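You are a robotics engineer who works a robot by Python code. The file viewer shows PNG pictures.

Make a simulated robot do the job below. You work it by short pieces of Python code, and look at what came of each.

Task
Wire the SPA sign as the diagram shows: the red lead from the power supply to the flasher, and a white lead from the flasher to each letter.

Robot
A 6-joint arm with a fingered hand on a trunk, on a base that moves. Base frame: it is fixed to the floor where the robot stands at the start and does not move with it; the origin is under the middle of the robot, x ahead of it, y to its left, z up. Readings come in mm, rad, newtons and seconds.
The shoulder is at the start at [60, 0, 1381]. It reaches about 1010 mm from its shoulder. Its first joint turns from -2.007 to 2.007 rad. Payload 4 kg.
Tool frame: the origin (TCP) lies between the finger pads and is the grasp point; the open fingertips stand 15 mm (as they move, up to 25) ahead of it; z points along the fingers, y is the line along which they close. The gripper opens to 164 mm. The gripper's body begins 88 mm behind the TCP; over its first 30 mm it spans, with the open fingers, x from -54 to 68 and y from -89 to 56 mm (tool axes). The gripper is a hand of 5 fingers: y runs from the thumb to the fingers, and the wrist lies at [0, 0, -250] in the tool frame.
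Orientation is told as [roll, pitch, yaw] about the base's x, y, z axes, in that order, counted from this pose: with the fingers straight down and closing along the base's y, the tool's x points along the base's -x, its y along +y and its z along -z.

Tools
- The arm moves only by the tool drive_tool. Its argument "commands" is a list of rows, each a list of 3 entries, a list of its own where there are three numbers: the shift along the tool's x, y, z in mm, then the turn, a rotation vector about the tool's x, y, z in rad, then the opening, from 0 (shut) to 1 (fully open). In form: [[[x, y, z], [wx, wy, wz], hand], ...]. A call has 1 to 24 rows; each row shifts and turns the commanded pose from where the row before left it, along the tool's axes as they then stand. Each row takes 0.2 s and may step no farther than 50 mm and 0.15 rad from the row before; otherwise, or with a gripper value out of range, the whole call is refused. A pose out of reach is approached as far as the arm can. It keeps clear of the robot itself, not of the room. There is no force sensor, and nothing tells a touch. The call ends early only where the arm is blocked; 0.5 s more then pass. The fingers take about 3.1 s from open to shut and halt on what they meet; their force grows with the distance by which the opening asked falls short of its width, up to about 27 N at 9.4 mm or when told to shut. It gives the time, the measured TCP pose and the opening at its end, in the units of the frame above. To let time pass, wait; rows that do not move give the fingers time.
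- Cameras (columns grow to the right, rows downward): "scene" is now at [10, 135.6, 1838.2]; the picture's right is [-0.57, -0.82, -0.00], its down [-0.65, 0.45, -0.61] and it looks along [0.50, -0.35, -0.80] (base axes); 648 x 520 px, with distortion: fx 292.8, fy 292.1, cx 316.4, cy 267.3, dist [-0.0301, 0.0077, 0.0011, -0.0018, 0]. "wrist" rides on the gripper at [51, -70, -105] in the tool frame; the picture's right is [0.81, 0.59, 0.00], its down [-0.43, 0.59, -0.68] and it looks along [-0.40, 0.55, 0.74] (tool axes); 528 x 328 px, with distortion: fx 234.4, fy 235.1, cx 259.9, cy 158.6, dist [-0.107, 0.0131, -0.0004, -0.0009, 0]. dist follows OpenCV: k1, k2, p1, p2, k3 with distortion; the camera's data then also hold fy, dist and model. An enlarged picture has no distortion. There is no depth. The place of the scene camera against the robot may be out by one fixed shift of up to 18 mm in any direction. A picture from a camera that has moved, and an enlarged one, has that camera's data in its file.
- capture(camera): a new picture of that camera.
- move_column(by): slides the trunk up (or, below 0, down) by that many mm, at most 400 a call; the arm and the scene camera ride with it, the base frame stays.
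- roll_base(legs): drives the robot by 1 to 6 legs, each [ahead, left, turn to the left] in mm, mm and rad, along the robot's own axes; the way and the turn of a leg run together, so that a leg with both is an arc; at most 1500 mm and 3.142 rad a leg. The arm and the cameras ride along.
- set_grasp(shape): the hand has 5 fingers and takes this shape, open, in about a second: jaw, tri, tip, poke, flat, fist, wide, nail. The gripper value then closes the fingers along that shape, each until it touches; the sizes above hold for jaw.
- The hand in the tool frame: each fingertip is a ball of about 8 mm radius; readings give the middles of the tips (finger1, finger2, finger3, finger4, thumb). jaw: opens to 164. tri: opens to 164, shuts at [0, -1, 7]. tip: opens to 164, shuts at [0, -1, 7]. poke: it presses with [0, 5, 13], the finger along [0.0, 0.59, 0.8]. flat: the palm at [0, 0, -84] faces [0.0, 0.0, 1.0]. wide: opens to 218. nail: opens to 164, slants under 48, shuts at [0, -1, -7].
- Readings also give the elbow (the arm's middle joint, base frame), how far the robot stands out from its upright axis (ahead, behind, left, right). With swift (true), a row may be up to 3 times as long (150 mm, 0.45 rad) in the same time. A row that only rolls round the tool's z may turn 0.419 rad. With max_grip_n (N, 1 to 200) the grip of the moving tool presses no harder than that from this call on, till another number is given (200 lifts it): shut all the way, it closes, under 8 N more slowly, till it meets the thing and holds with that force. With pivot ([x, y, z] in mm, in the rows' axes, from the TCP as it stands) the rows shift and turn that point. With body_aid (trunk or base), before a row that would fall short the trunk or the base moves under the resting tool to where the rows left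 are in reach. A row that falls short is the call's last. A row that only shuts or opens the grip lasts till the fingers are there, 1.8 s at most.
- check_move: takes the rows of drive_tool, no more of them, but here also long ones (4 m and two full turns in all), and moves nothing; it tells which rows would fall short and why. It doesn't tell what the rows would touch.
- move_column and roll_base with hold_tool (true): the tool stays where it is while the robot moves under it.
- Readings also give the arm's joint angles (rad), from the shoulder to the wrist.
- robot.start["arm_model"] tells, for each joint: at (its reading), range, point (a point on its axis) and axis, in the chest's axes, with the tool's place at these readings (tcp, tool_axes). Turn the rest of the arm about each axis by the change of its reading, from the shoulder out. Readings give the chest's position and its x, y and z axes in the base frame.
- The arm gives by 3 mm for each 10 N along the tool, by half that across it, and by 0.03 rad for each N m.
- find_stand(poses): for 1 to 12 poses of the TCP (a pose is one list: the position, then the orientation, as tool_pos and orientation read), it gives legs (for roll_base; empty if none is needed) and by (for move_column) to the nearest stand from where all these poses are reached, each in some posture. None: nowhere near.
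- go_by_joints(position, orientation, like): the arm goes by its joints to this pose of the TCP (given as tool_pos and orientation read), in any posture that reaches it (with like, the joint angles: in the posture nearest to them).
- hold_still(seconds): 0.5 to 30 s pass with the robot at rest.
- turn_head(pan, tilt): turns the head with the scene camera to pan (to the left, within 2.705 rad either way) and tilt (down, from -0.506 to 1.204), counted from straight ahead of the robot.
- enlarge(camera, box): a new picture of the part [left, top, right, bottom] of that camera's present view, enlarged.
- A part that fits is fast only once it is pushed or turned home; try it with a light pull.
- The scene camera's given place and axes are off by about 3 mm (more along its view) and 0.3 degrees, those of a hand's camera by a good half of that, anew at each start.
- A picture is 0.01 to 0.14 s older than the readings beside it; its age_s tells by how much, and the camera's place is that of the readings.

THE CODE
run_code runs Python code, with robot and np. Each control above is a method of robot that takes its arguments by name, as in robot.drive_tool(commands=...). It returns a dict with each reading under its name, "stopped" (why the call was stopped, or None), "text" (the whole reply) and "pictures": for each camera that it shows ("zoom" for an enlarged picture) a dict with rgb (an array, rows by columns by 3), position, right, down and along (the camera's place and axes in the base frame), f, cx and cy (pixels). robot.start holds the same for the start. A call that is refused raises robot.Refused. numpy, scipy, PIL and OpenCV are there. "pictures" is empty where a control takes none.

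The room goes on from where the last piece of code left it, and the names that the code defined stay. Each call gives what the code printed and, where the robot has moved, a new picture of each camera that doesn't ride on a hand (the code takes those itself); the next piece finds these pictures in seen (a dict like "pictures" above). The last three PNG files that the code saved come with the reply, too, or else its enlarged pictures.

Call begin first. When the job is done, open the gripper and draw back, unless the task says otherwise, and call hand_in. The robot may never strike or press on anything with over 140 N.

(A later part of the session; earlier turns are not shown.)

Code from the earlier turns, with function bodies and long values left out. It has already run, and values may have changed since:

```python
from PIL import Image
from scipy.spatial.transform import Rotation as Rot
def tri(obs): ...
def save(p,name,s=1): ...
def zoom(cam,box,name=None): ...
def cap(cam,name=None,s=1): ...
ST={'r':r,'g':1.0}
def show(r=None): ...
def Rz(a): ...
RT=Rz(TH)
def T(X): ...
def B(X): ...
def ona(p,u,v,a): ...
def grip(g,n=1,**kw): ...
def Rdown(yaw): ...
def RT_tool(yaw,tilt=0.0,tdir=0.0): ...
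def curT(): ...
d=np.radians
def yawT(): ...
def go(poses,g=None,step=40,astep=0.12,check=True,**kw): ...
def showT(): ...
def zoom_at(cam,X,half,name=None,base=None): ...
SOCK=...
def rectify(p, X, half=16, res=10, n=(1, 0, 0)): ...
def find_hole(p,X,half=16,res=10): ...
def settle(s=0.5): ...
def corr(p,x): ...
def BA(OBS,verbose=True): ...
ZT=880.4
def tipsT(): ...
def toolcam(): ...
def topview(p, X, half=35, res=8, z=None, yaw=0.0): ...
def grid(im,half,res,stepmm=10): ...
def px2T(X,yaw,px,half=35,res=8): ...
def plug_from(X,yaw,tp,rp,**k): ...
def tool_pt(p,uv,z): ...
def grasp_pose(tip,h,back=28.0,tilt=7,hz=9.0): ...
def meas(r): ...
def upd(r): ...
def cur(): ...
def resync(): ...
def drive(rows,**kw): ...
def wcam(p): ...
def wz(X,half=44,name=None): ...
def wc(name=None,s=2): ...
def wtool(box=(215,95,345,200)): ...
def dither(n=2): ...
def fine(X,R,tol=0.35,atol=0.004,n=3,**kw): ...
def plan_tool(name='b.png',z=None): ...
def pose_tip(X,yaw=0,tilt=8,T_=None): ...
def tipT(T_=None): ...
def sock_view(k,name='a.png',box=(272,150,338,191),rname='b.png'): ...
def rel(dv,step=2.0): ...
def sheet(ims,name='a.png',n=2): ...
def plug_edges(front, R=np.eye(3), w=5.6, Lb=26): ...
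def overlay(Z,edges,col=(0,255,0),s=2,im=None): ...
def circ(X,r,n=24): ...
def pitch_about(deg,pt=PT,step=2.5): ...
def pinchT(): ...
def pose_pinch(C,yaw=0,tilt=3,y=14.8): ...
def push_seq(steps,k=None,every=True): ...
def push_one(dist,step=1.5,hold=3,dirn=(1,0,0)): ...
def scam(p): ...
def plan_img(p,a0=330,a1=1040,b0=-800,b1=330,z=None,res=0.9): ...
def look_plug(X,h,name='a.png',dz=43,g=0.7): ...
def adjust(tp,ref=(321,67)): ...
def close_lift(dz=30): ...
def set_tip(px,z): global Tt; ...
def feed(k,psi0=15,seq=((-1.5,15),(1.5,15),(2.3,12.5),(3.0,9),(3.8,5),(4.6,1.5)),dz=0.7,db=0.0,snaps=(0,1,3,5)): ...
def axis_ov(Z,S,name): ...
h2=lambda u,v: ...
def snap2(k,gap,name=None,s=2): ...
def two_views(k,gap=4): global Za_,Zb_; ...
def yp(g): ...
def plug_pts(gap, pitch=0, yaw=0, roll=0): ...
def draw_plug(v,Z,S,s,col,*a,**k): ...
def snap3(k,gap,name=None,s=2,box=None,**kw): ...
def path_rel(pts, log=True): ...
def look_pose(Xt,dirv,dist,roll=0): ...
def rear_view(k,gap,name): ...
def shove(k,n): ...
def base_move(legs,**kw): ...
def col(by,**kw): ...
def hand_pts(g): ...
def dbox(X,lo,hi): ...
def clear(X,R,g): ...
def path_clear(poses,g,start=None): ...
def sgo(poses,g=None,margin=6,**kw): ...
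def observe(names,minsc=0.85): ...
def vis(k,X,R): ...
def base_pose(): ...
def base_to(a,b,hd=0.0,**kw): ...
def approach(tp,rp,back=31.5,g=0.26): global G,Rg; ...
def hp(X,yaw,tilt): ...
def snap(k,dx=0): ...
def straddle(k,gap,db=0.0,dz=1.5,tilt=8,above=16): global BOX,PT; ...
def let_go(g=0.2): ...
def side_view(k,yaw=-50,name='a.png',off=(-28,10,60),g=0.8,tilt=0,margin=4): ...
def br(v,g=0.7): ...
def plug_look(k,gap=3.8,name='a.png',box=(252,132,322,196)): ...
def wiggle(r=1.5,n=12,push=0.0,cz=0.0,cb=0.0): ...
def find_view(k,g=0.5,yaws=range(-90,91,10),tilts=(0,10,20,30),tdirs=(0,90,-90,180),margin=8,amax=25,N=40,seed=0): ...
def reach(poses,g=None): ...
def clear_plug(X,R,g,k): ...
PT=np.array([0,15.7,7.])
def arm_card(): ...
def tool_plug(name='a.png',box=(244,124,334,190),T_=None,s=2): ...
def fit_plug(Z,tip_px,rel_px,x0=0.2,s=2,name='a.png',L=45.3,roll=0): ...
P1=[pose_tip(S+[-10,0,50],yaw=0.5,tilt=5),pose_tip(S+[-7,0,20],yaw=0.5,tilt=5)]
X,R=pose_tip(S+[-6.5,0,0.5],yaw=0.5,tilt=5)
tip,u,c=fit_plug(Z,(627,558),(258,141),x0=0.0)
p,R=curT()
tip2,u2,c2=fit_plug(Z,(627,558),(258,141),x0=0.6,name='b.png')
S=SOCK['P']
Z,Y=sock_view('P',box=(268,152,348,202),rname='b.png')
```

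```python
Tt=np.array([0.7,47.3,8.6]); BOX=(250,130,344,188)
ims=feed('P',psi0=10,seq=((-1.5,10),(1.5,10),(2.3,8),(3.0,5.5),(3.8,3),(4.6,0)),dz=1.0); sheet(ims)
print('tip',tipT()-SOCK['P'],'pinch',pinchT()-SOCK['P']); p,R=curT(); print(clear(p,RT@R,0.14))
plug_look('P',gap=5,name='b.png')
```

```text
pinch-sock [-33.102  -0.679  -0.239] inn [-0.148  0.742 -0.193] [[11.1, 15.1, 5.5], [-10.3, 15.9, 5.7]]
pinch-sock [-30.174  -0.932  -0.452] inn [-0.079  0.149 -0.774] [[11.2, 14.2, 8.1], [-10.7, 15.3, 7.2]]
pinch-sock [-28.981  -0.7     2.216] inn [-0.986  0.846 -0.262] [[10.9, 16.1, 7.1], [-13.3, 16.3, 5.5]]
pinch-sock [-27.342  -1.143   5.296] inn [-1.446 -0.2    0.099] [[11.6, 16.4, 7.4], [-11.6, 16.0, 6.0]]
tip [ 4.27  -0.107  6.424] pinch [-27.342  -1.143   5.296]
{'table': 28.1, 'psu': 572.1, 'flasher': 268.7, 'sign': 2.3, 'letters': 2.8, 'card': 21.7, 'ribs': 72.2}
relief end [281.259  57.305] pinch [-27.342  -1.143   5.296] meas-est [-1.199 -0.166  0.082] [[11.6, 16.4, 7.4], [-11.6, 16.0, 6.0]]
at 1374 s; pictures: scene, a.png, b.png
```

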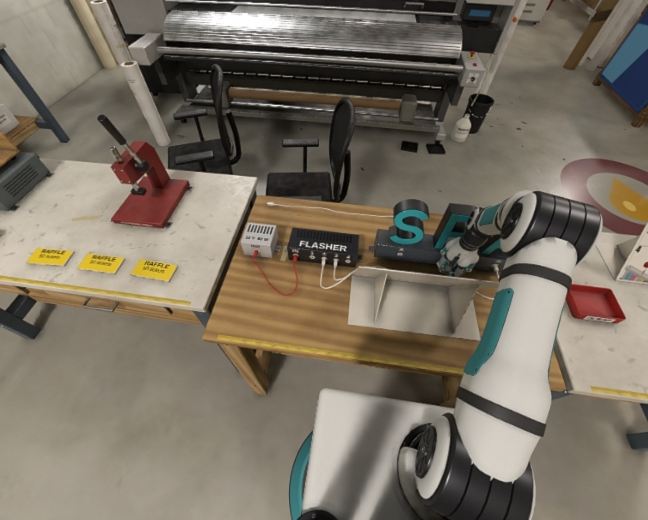

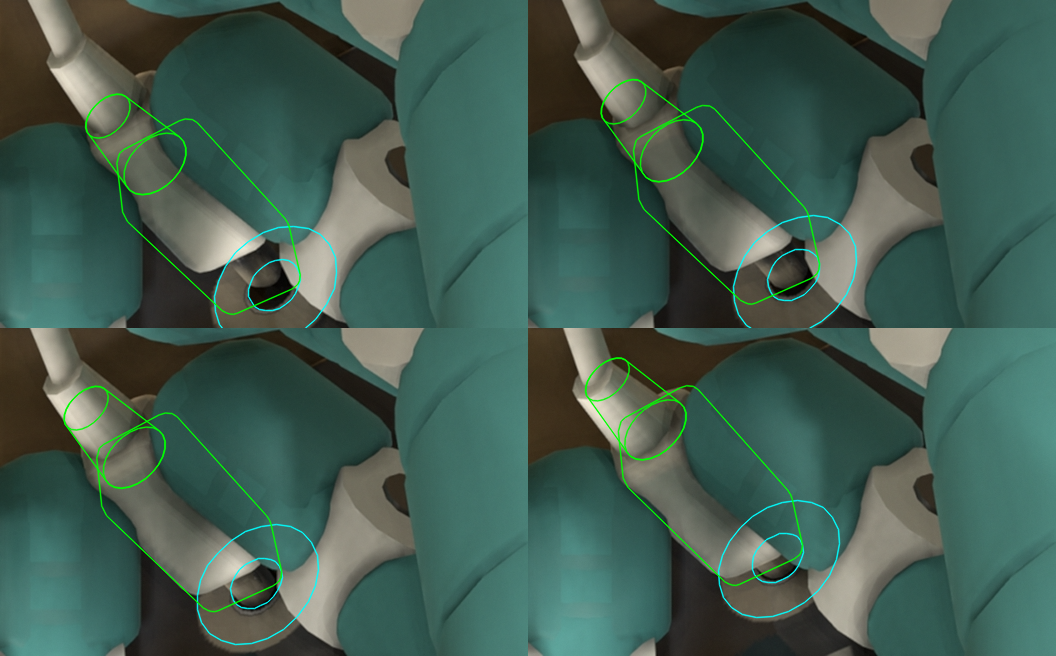

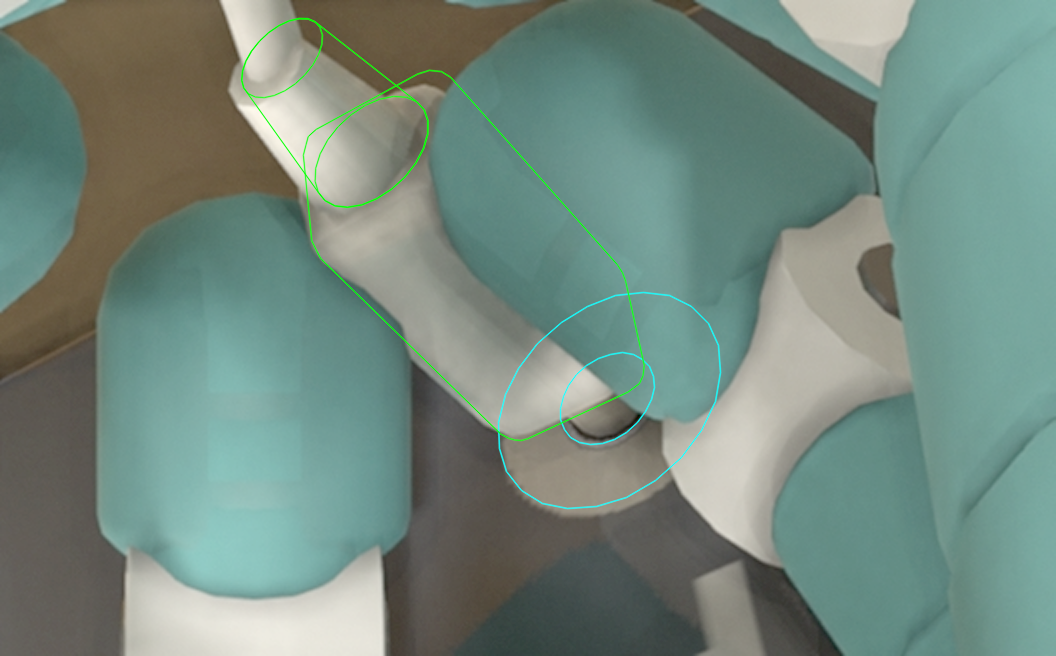

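```python
p,R=curT(); C=p+R@PT; R1=R@Rot.from_rotvec([-d(5),0,0]).as_matrix(); X1=C-R1@PT
print(clear(X1,RT@R1,0.14),clear(X1+[4,0,0],RT@R1,0.14))
rel([1,0.3,-0.5]); pitch_about(5,pt=PT)
wiggle(0.9,push=3.0,cz=0,cb=0.2); plug_look('P',gap=3.8); p,R=curT(); print(clear(p,RT@R,0.14))
```

```text
{'table': 25.0, 'psu': 572.1, 'flasher': 268.3, 'sign': 5.0, 'letters': 9.3, 'card': 9.2, 'ribs': 64.2} {'table': 25.0, 'psu': 571.6, 'flasher': 268.1, 'sign': 1.0, 'letters': 5.3, 'card': 12.7, 'ribs': 67.6}
cmd [3.  0.2 0. ] lag [ 0.97  -0.127 -0.668] [[10.3, 16.6, 6.6], [-10.8, 16.3, 6.4]] None
relief end [259.675  52.895] pinch [-24.672  -0.803   5.538] meas-est [-0.003  0.     0.002] [[10.3, 16.6, 6.6], [-10.8, 16.3, 6.4]]
{'table': 25.4, 'psu': 571.6, 'flasher': 268.1, 'sign': 2.2, 'letters': 6.4, 'card': 12.4, 'ribs': 67.0}
at 1380 s; pictures: scene, a.png
```

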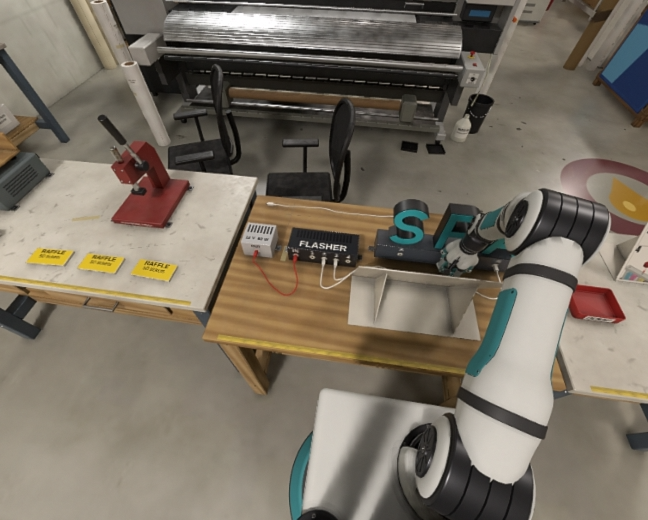

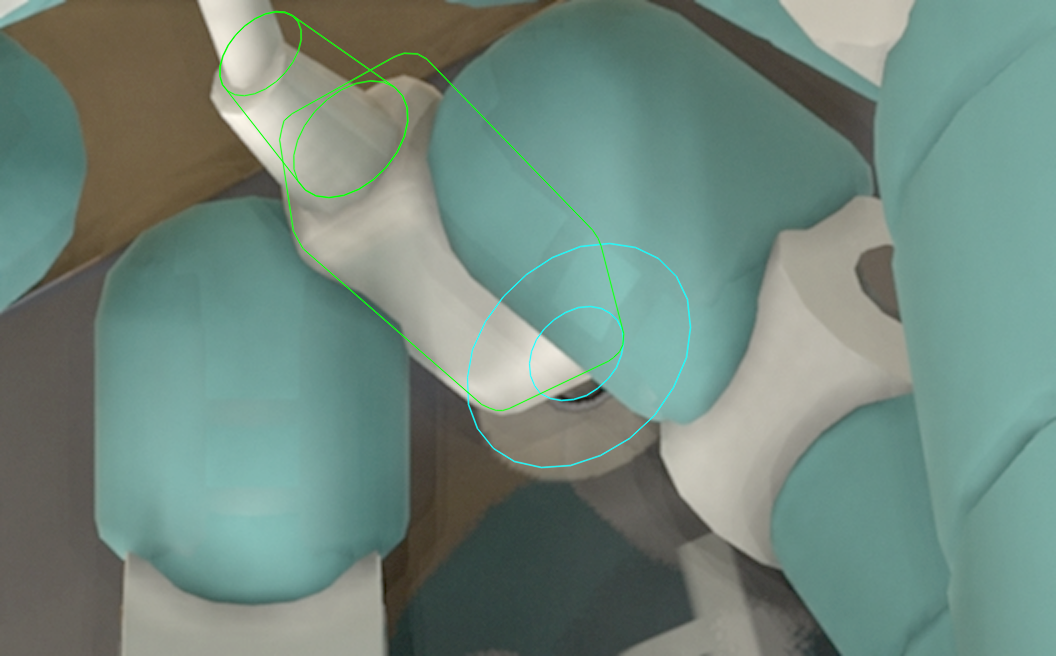

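```python
wiggle(0.7,push=1.8,cz=-0.5,cb=0.4); plug_look('P',gap=3.8,name='b.png')
path_rel([[-1,0,0],[-1.5,0,0]]); grip(0.2,3); settle(); resync(); plug_look('P',gap=3.8)
PT=np.array([0,yp(0.115),7.]); X,R=pose_pinch(S+[-34.5-3.8,0,1.2],yaw=0.5,tilt=4,y=PT[1]); print(path_clear([(X,R)],0.2), clear(X,R,0.2))
```

```text
cmd [ 1.8  0.4 -0.5] lag [-0.132 -0.689  0.198] [[10.9, 16.2, 5.7], [-12.4, 15.9, 7.0]] None
relief end [227.423  51.903] pinch [-22.724   0.268   4.908] meas-est [ 0.     0.002 -0.001] [[10.9, 16.2, 5.7], [-12.4, 15.9, 7.0]]
cmd [-1.5  0.   0. ] lag [-1.241 -0.115  0.101] [[11.2, 15.6, 6.5], [-12.4, 15.9, 7.0]] None
relief end [261.549 112.421] pinch [-26.778   0.817   3.224] meas-est [-0. -0. -0.] [[12.6, 19.8, 5.5], [-11.8, 20.5, 7.3]]
{'table': 22.0, 'psu': 570.0, 'flasher': 263.6, 'sign': 1.2, 'letters': 5.8, 'card': 8.3, 'ribs': 65.4} {'table': 24.3, 'psu': 571.3, 'flasher': 264.4, 'sign': 5.5, 'letters': 10.0, 'card': 8.8, 'ribs': 66.7}
at 1387 s; pictures: scene, b.png, a.png
```

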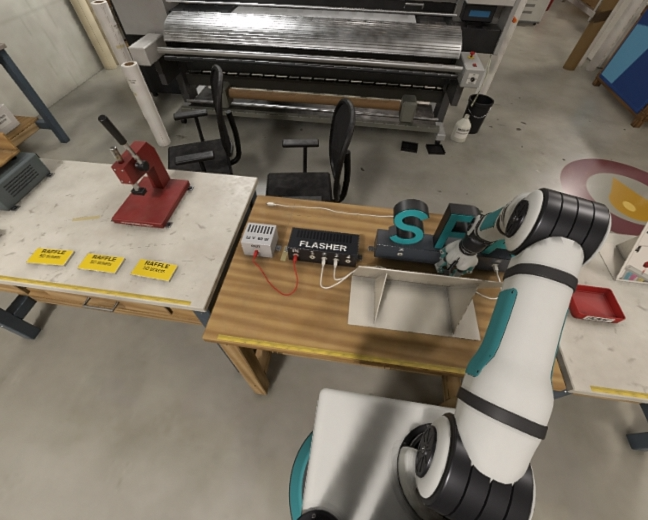

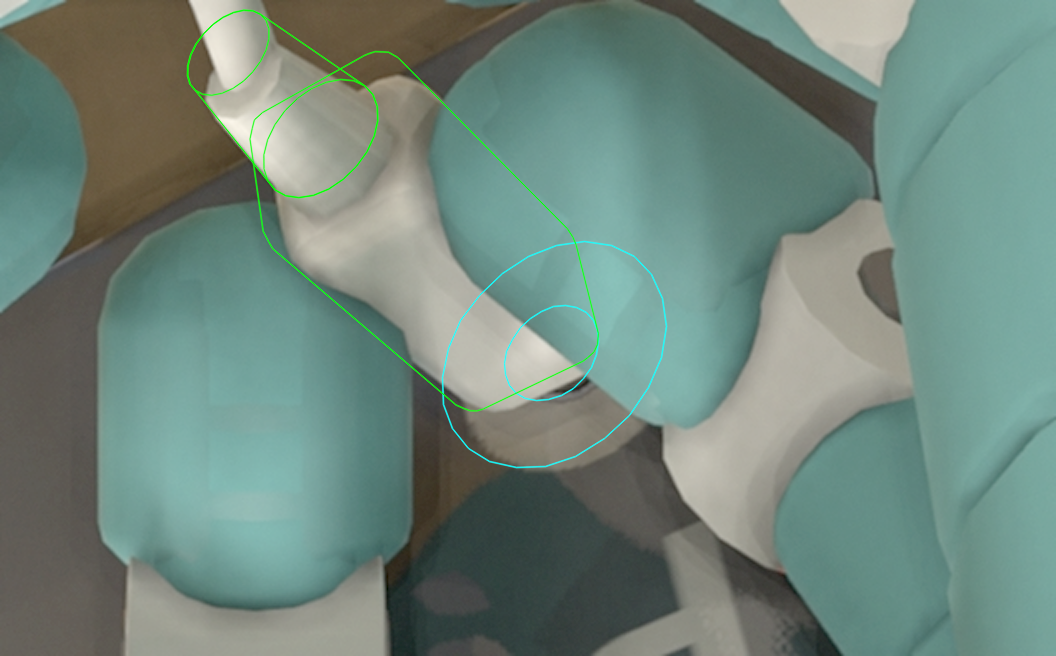

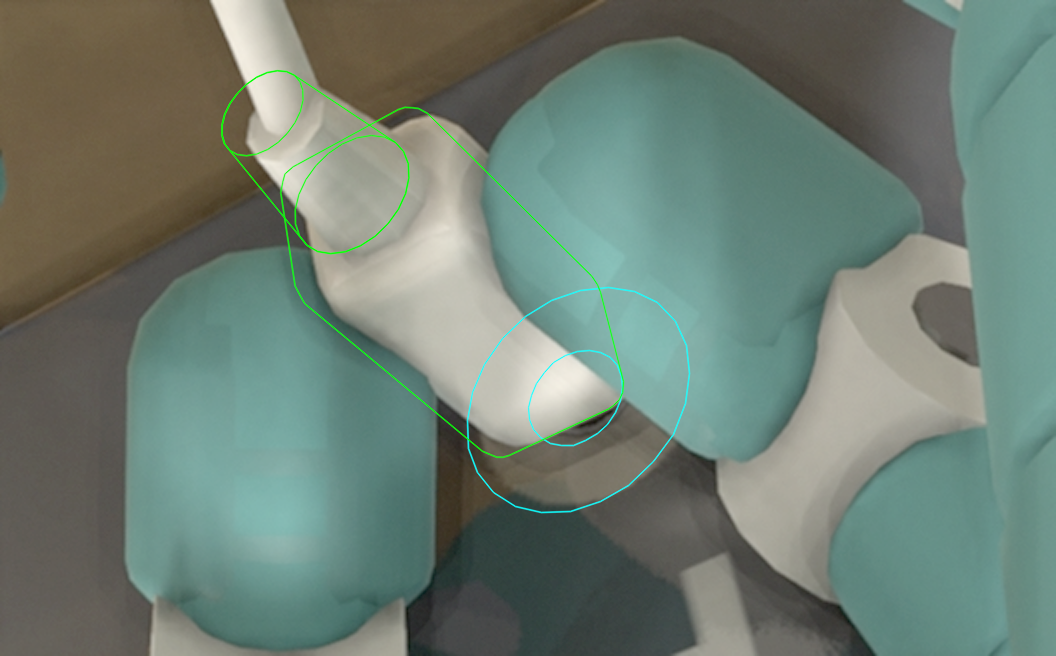

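```python
ims=straddle('P',3.8,tilt=4,above=0,dz=1.2)
sheet([br(i) for i in ims]); plug_look('P',name='c.png')
```

```text
pinch-sock [-38.166  -0.121   0.856] inn [ 0.247 -0.243 -0.829] [[13.9, 20.3, 6.1], [-14.0, 19.7, 7.4]]
pinch-sock [-38.073  -0.195   0.668] inn [ 0.427 -0.269 -0.681] [[10.8, 14.1, 7.4], [-10.7, 15.2, 6.7]]
pinch-sock [-36.492  -0.394   0.351] inn [ 0.7   -0.086  0.494] [[9.3, 11.8, 6.9], [-9.4, 11.5, 6.6]]
relief end [340.726 181.154] pinch [-36.492  -0.394   0.351] meas-est [ 0.592 -0.073  0.418] [[9.3, 11.8, 6.9], [-9.4, 11.5, 6.6]]
at 1398 s; pictures: scene, a.png, c.png
```

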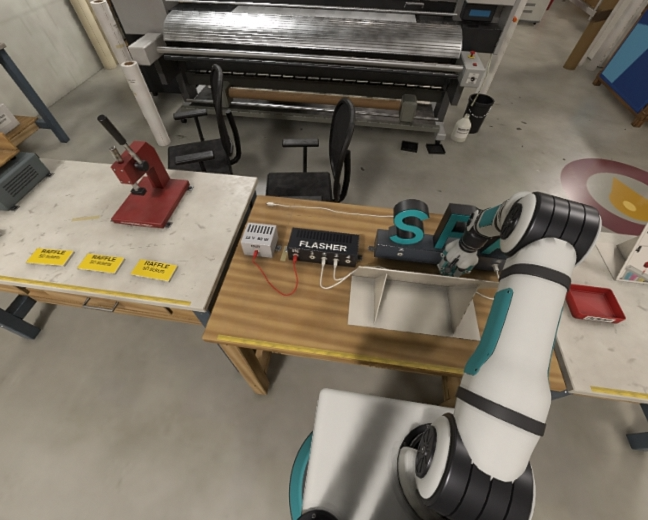

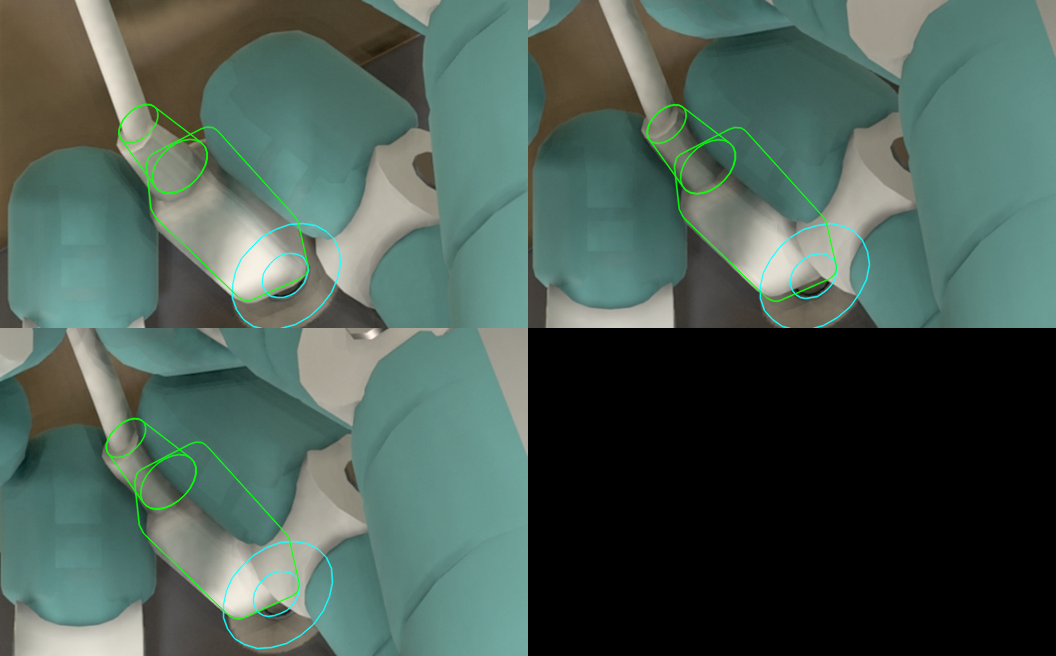

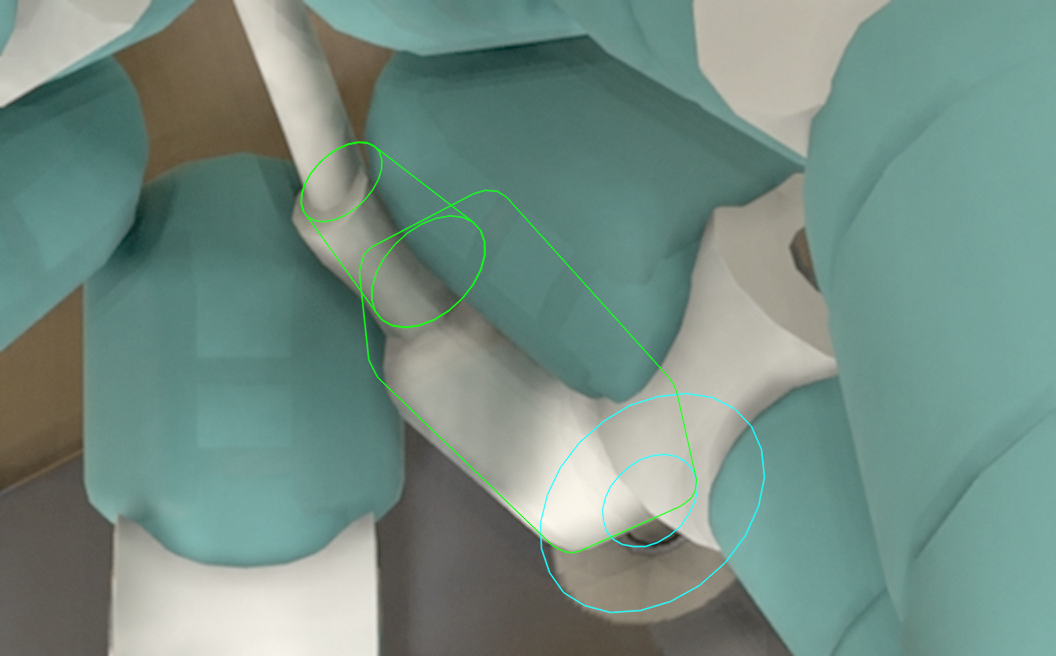

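```python
path_rel([[0.4,0.5,0],[0.8,1.1,0],[1,1.1,0]]); settle()
path_rel([[i,0,0] for i in range(1,7)]+[[6,0,0]]*2); resync(); plug_look('P',gap=0,name='c.png')
```

```text
cmd [1.  1.1 0. ] lag [1.314 0.241 0.182] [[9.2, 12.4, 5.2], [-9.8, 12.0, 6.6]] None
cmd [6. 0. 0.] lag [3.49  0.499 0.458] [[9.3, 12.0, 6.8], [-9.2, 11.2, 4.9]] None
relief end [338.298 196.118] pinch [-33.19    0.159  -0.24 ] meas-est [-0.012 -0.002 -0.002] [[9.3, 12.0, 6.8], [-9.2, 11.2, 4.9]]
at 1401 s; pictures: scene, c.png
```

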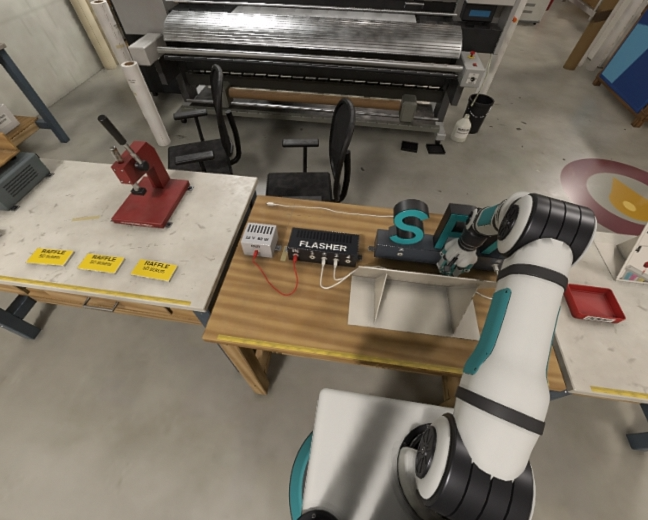

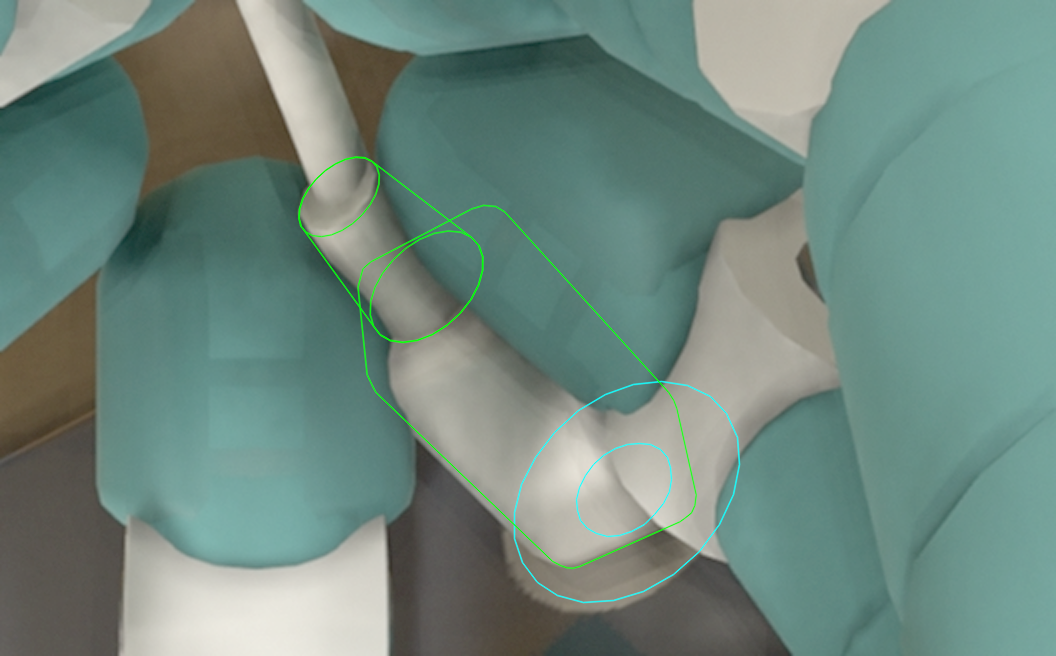

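```python
wiggle(0.7,push=0.3,cz=0.3,cb=0); plug_look('P',gap=0,name='b.png')
path_rel([[-1,0,0],[-3,0,0],[-5,0,0],[-7,0,0]]); grip(0.2,3); settle(); resync()
p,R=curT(); print(clear(p,RT@R,0.2), pinchT()-S)
rel([-1,0,8],step=4); rel([-3,0,14],step=6); rel([-10,0,35],step=8); p,R=curT(); print(clear(p,RT@R,0.2))
Z=wz(S+[-15,0,0],45); 
v=overlay(Z,circ(S,9)+circ(S,3.8),(0,255,255),s=2); draw_plug(v,Z,S,2,(0,255,0),0); Image.fromarray(br(v,0.7)).save('a.png')
res=find_view('P',N=200,margin=7)
for r in res[:8]: print(r)
```

```text
cmd [0.3 0.  0.3] lag [0.721 0.056 0.302] [[9.5, 12.4, 7.0], [-9.5, 13.0, 7.0]] None
relief end [342.442 198.979] pinch [-33.583   0.116  -0.189] meas-est [-0.003 -0.    -0.001] [[9.5, 12.4, 7.0], [-9.5, 13.0, 7.0]]
cmd [-7.  0.  0.] lag [-5.252 -0.062  0.101] [[8.8, 15.4, 8.1], [-9.1, 15.8, 7.2]] None
{'table': 24.0, 'psu': 570.6, 'flasher': 264.0, 'sign': 2.3, 'letters': 6.6, 'card': 11.6, 'ribs': 69.8} [-36.643   0.288   0.661]
{'table': 80.9, 'psu': 580.9, 'flasher': 272.3, 'sign': 39.3, 'letters': 21.2, 'card': 27.7, 'ribs': 57.4}
(np.float64(35.49818964392846), -90, 20, 0, np.float64(13.7), 71, 213, array([ 684.7, -468. ,  994. ]), 14.5)
(np.float64(35.68997959614223), -70, 10, 0, np.float64(10.1), 51, 282, array([ 693.3, -372.6, 1021.3]), 8.5)
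(np.float64(35.698389162329406), -90, 20, 0, np.float64(10.1), 78, 261, array([ 689.5, -481.9, 1049.5]), 9.6)
(np.float64(36.64005236244121), -90, 20, 0, np.float64(12.0), 77, 250, array([ 683.5, -478. , 1035.3]), 15.6)
(np.float64(37.273939964148504), -90, 20, 0, np.float64(13.2), 74, 242, array([ 679.9, -471.7, 1024.4]), 19.2)
(np.float64(37.42215143683188), -90, 20, 0, np.float64(9.1), 55, 295, array([ 688.6, -367.2, 1036.6]), 10.5)
(np.float64(40.60646692885427), -70, 20, 0, np.float64(14.8), 54, 272, array([ 692. , -392. , 1018.6]), 14.0)
(np.float64(40.75237652232354), -80, 30, 0, np.float64(18.3), 61, 214, array([ 700.3, -444.3,  981.4]), 8.0)
at 1413 s; pictures: scene, b.png, a.png
```

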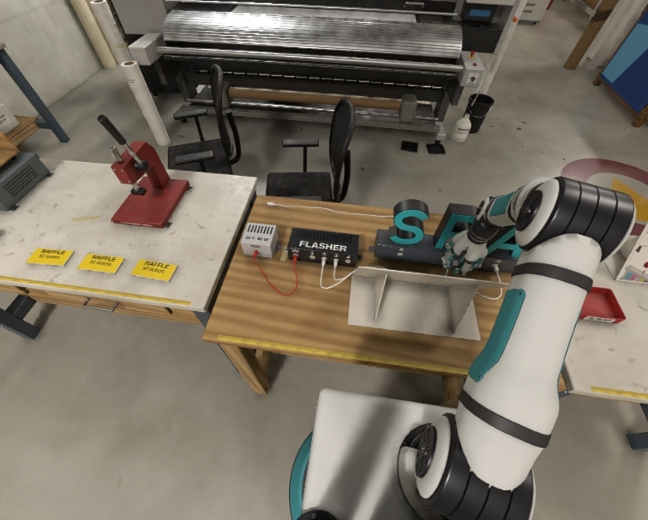

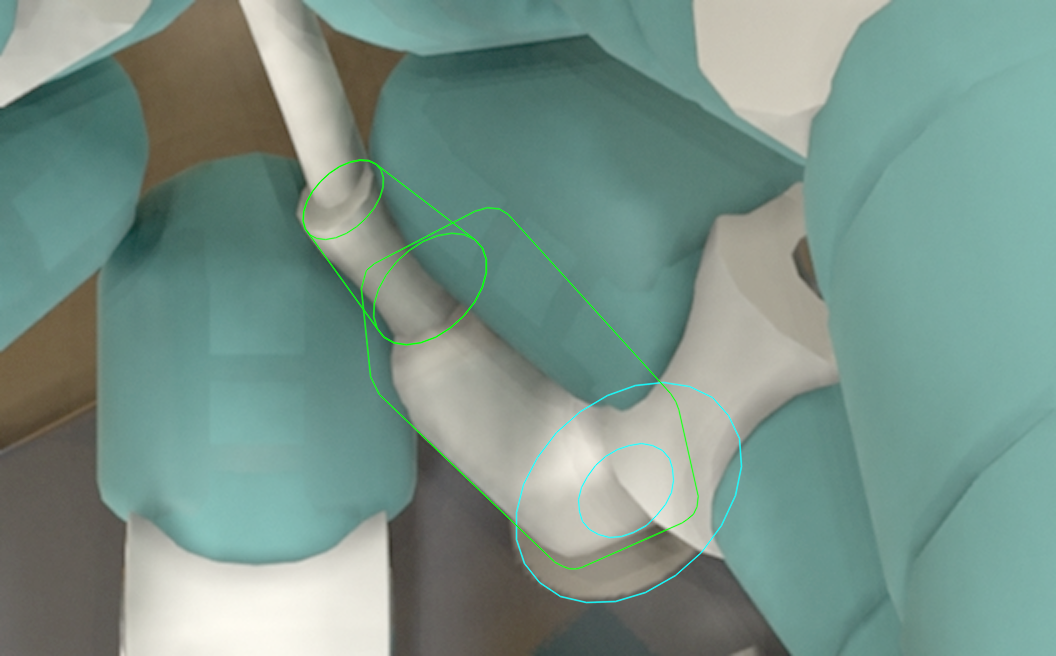

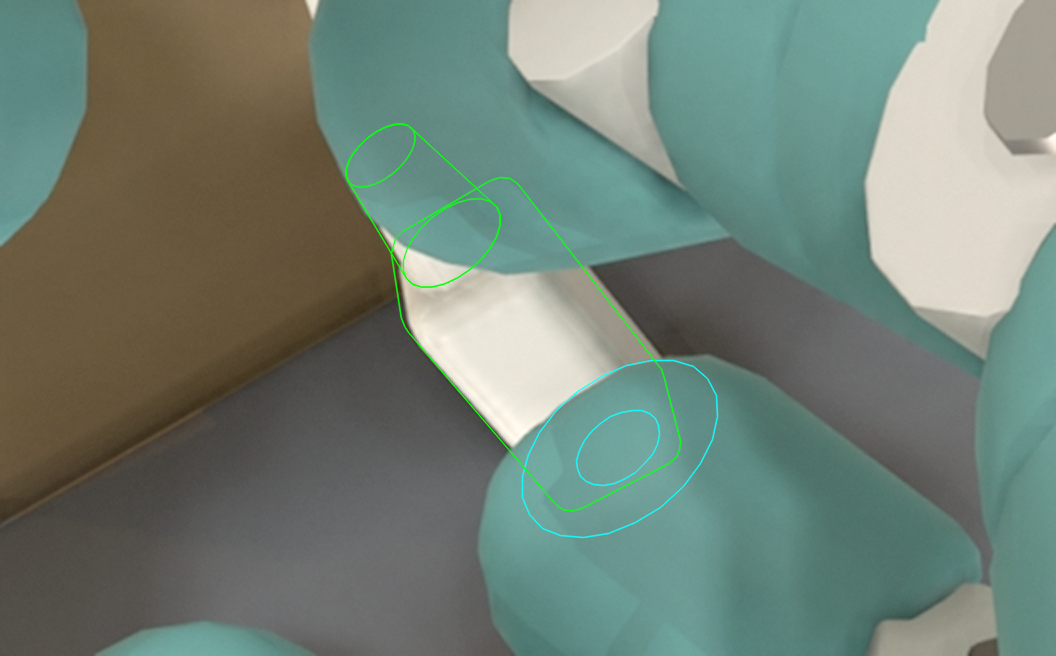

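```python
R1=RT_tool(d(-90),d(20),0)
sgo([([675,-465,1060],RT_tool(0,d(6),0)),([672,-468,1070],RT_tool(d(-45),d(12),0)),([680,-468,1060],R1)],g=0.2,step=25)
sgo([([684,-468,998],R1)],g=0.5,step=20); grip(0.5,2); settle(); showT(); arm_card()
Z=wz(S+[-15,0,0],50); save(Z,'b.png',2)
v=overlay(Z,circ(S,9)+circ(S,3.8),(0,255,255),s=2); draw_plug(v,Z,S,2,(0,255,0),0); Image.fromarray(br(v,0.7)).save('a.png')
```

```text
T [ 684.121 -467.629  998.388] z [ 0.344 -0.003 -0.939] yaw -90.2 w 81.1 q [0.323, 0.723, 0.0, 1.751, 0.318, 0.349, 0.962] t 1419.6
forearm axis to card top 130.0 elbow [ 332. -376. 1528.]
at 1420 s; pictures: scene, b.png, a.png
```

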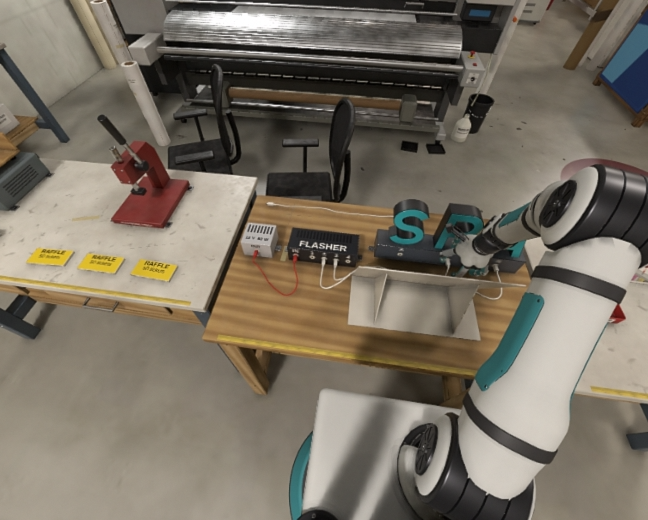

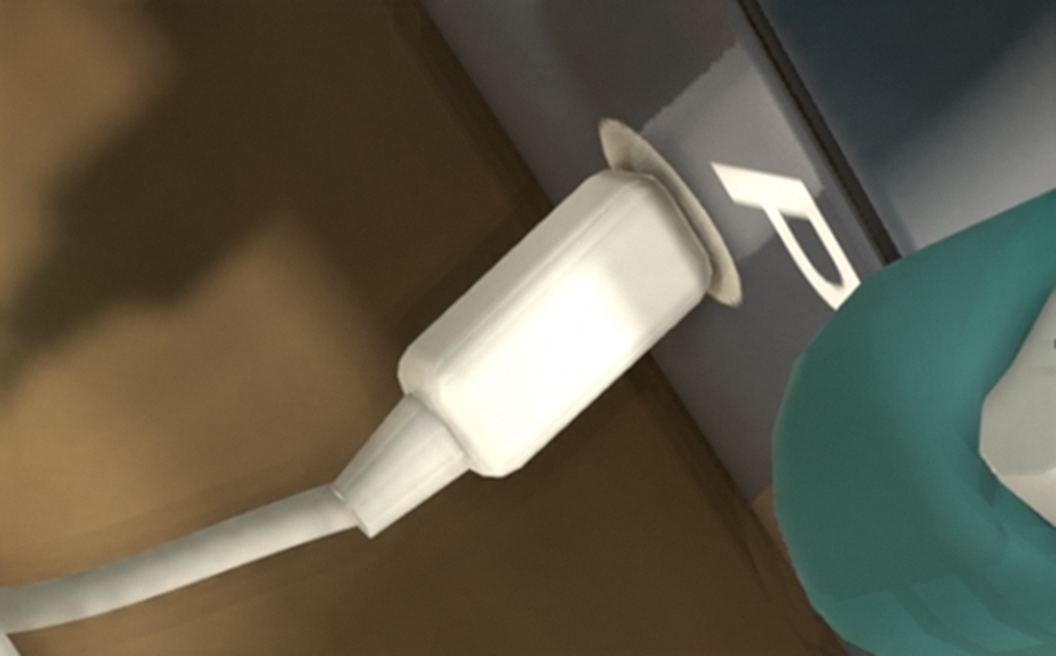

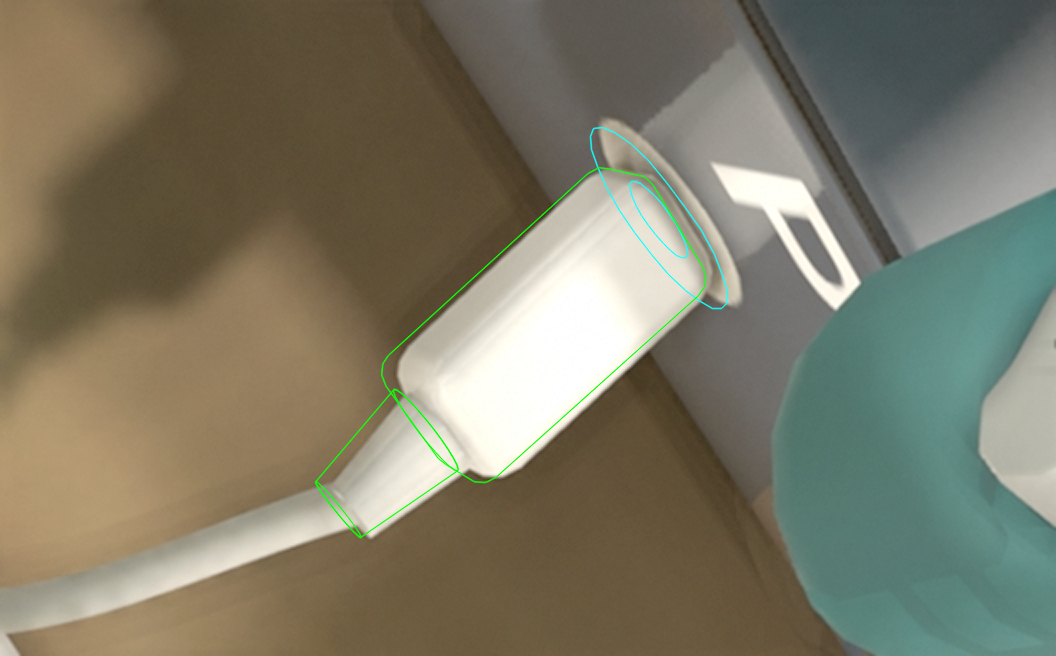

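```python
sgo([([678,-468,1070],R1)],g=0.3,step=20)
sgo([([660,-440,1200],RT_tool(d(-80),d(15),0)),([660,-320,1290],RT_tool(d(-70),d(10),0))],g=0.3)
print(ST['r']['stands out'])
base_to(195,-300); showT(); print(base_pose(), T(ST['r']['chest position']), ST['r']['stands out'])
Rm90=RT_tool(d(-90))
print(reach([([900,-305,1260],Rm90),([965,-315,1100],Rm90),([974,-322,ZT+49],Rm90),([974,-297,ZT+18],RT_tool(d(-90),d(-7),d(-90)))]))
Z=scam(zoom('scene',(230,190,430,350))); save(Z,'a.png',2)
```

```text
[696.0, 336.0, 308.0, 320.0]
stopped None chest [ 200.172 -299.116 1289.4  ] hd [71.5, -352.2, -0.383]
T [ 832.598 -328.612 1288.999] z [ 0.167  0.    -0.986] yaw -70.2 w 47.7 q [0.049, 0.281, 0.0, 1.585, 0.01, 1.107, 1.164] t 1425.6
(array([ 200.172, -299.116]), -0.006000000000000005) [ 200.172 -299.116 1289.4  ] [697.0, 339.0, 308.0, 321.0]
every row is in reach
fingertips at the last pose, as now bent (base frame): [[830.0, -636.0, 893.0], [806.0, -665.0, 889.0], [771.0, -651.0, 888.0], [774.0, -614.0, 893.0], [810.0, -604.0, 896.0]]
at 1426 s; pictures: scene, a.png
```

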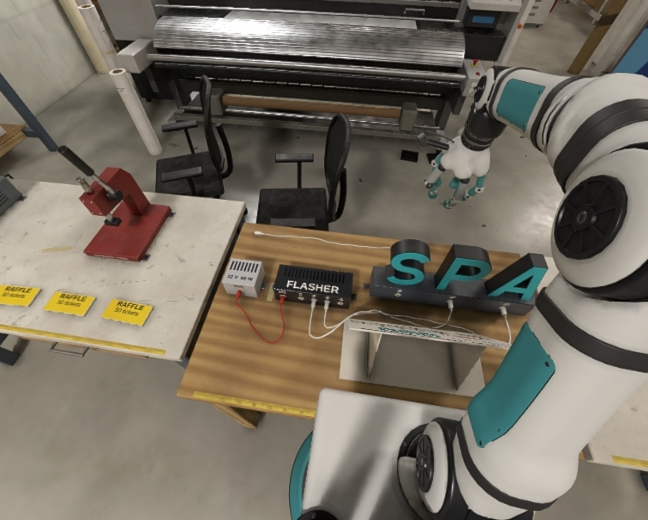

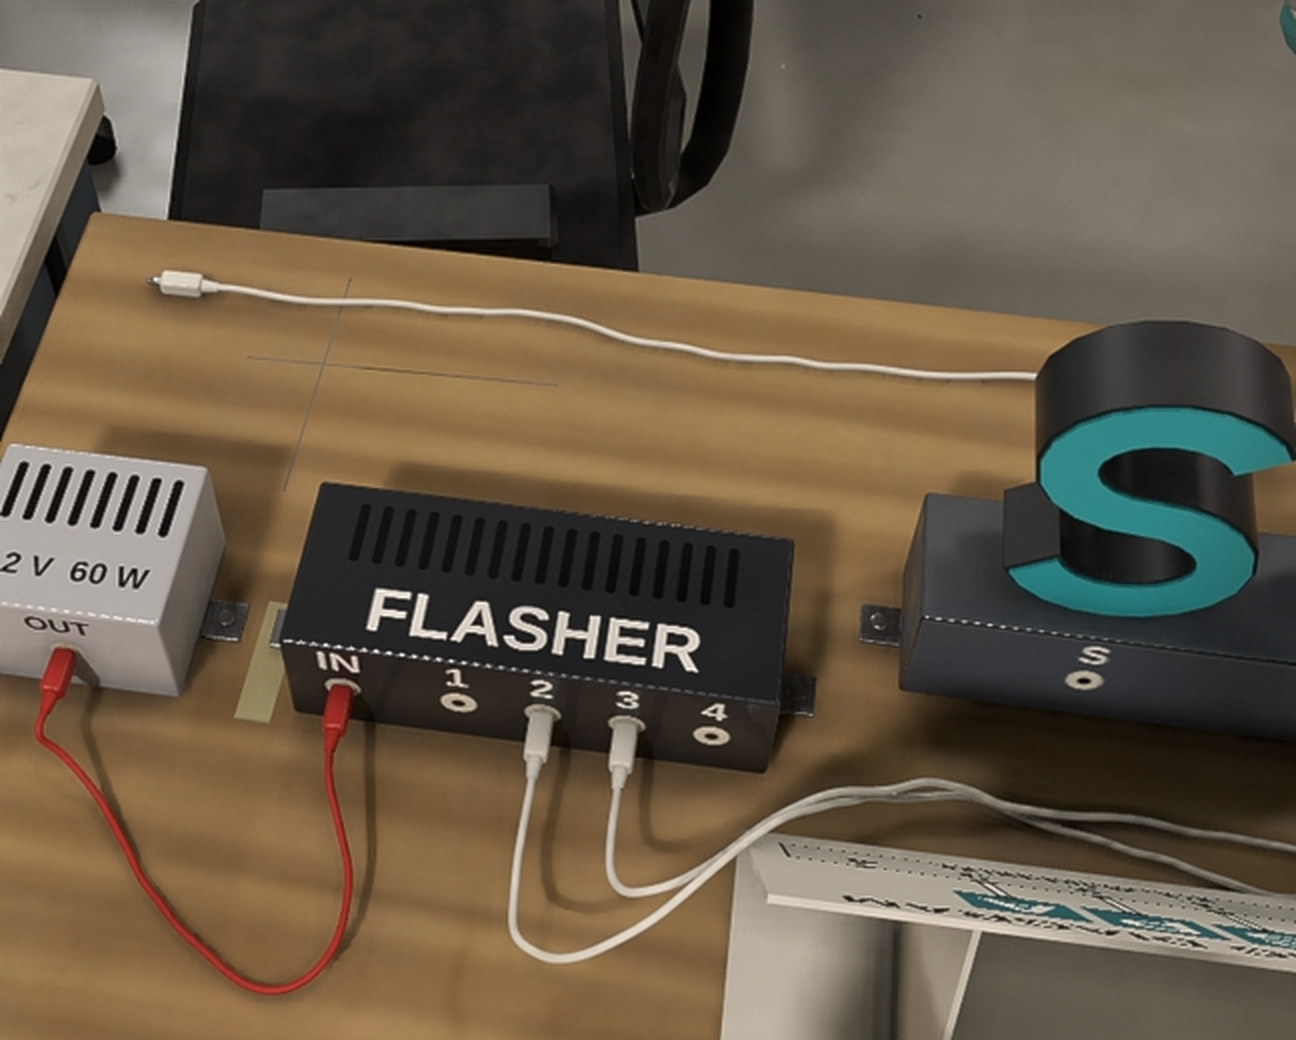

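```python
def arm_letters():
    p,R=curT(); w=p+R@np.array([0,0,-250.]); e=T(ST['r']['elbow']); 
    t=np.linspace(0,1,60)[:,None]; L=w*(1-t)+e*t
    print('forearm axis to letters',dbox(L,[759,-700,940],[820,-220,1122]).min().round(),'elbow',e.round(),'wrist',w.round())
sgo([([940,-312,1250],Rm90),([972,-318,1100],Rm90),([974,-320,990],Rm90)],g=0.4,step=30); arm_letters(); showT()
save(wcam(cap('wrist')),'a.png',2)
```

```text
would fall short: row 1 (row 1: joint 5 at its end (1 is at the shoulder); short by 7.0 mm and 0.017 rad; another posture of the arm reaches the last pose; with body_aid the robot looks for a place from which the rows are in reach)
fingertips at the last pose, as now bent (base frame): [[821.0, -658.0, 983.0], [797.0, -687.0, 983.0], [762.0, -673.0, 983.0], [765.0, -636.0, 983.0], [801.0, -626.0, 983.0]]
Traceback (most recent call last):
  File "code187", line 5, in <module>
    sgo([([940,-312,1250],Rm90),([972,-318,1100],Rm90),([974,-320,990],Rm90)],g=0.4,step=30); arm_letters(); showT()
    ~~~^^^^^^^^^^^^^^^^^^^^^^^^^^^^^^^^^^^^^^^^^^^^^^^^^^^^^^^^^^^^^^^^^^^^^^^^^^^^^^^^^^^^^
  File "code92", line 42, in sgo
    return go(poses,g=g,**kw)
  File "code15", line 7, in go
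    print(t); raise RuntimeError('unreachable')
              ^^^^^^^^^^^^^^^^^^^^^^^^^^^^^^^^^
RuntimeError: unreachable
at 1426 s; pictures: scene
```

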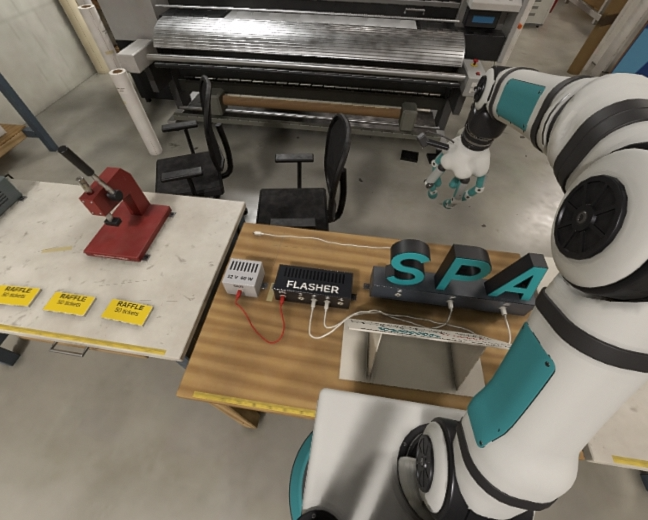

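```python
sgo([([945,-312,1240],RT_tool(d(-85),d(10),0)),([972,-318,1100],RT_tool(d(-90),d(3),0)),([974,-320,990],Rm90)],g=0.4,step=30); arm_letters(); showT()
save(wcam(cap('wrist')),'a.png',2)
```

```text
forearm axis to letters 167.0 elbow [ 592. -311. 1394.] wrist [ 975. -321. 1239.]
T [ 975.517 -321.476  989.232] z [ 0.002 -0.001 -1.   ] yaw -90.0 w 64.1 q [0.023, 1.157, 0.0, 0.894, 0.002, 1.086, 1.541] t 1428.8
at 1429 s; pictures: scene, a.png
```

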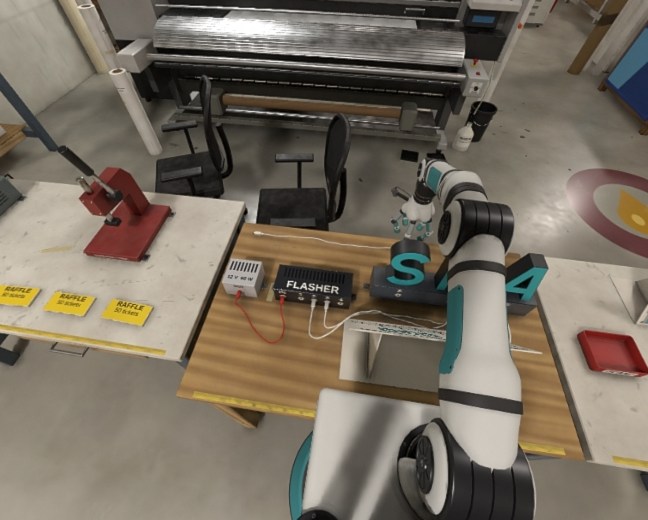

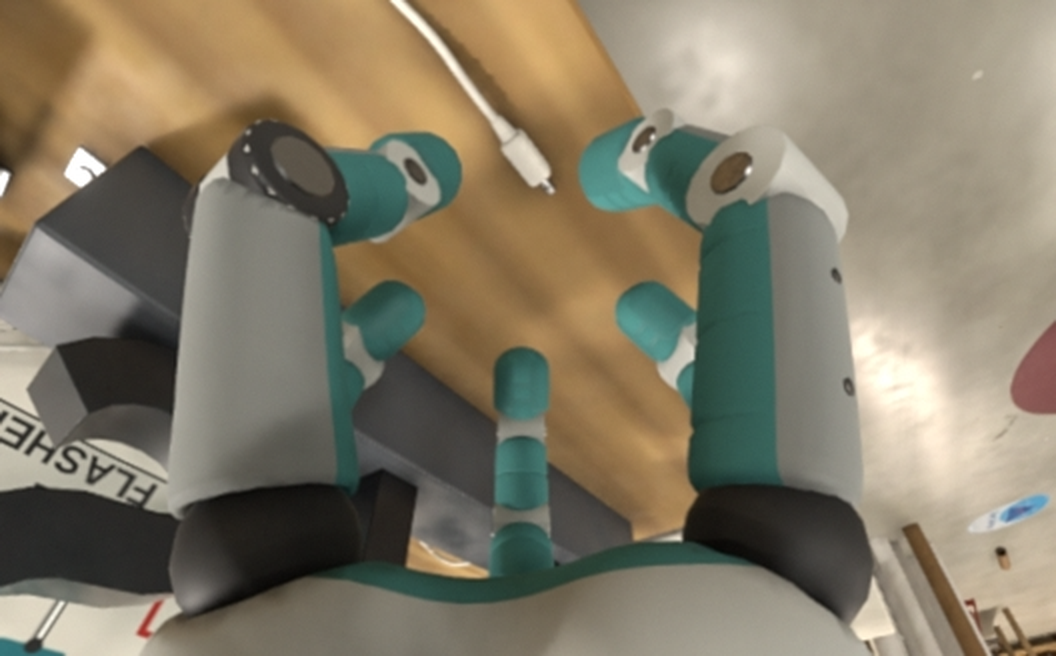

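```python
LX,LH,Z=look_plug([974,-326],d(-90),g=0.6); showT(); arm_letters()
```

```text
T [ 974.063 -318.957  929.642] z [-0.  0. -1.] yaw -90.0 w 97.2 q [0.023, 1.267, 0.0, 0.846, 0.002, 1.026, 1.543] t 1432.7
forearm axis to letters 118.0 elbow [ 603. -310. 1354.] wrist [ 974. -319. 1180.]
at 1433 s; pictures: scene, a.png
```

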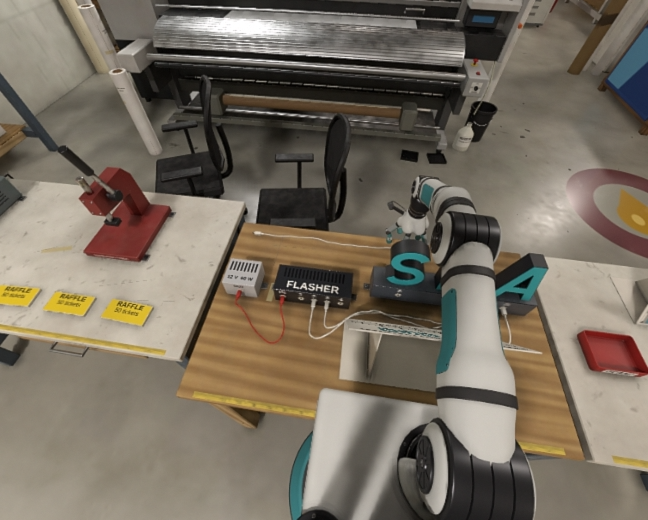

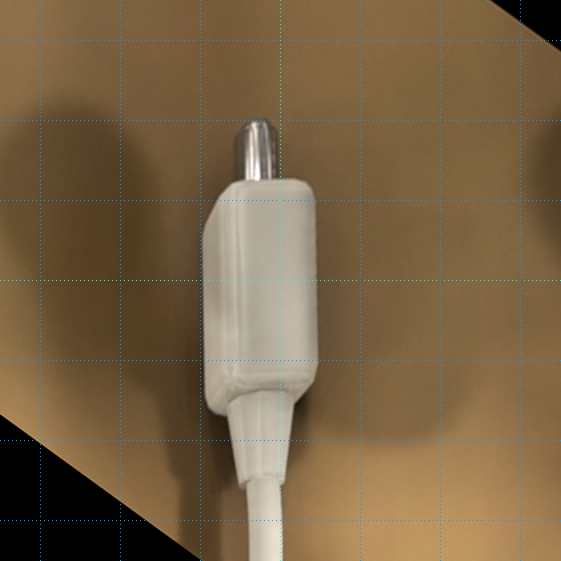

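```python
Z=approach((257,119),(262,484)); arm_letters()
```

```text
tip [ 976.875 -346.125  886.4  ] heading -89.2 len 45.6
{'table': -0.0, 'psu': 442.9, 'flasher': 186.5, 'sign': 74.5, 'letters': 90.5, 'card': 258.3, 'ribs': 376.9}
T [ 976.285 -296.091  898.786] z [-0.     0.122 -0.993] yaw -89.2 w 41.7 q [0.033, 1.344, 0.0, 0.785, 0.148, 1.018, 1.44] t 1442.3
[ 976.193 -296.327  898.7  ] [0.897 0.615 0.258]
forearm axis to letters 93.0 elbow [ 609. -312. 1332.] wrist [ 976. -327. 1147.]
at 1442 s; pictures: scene, a.png
```

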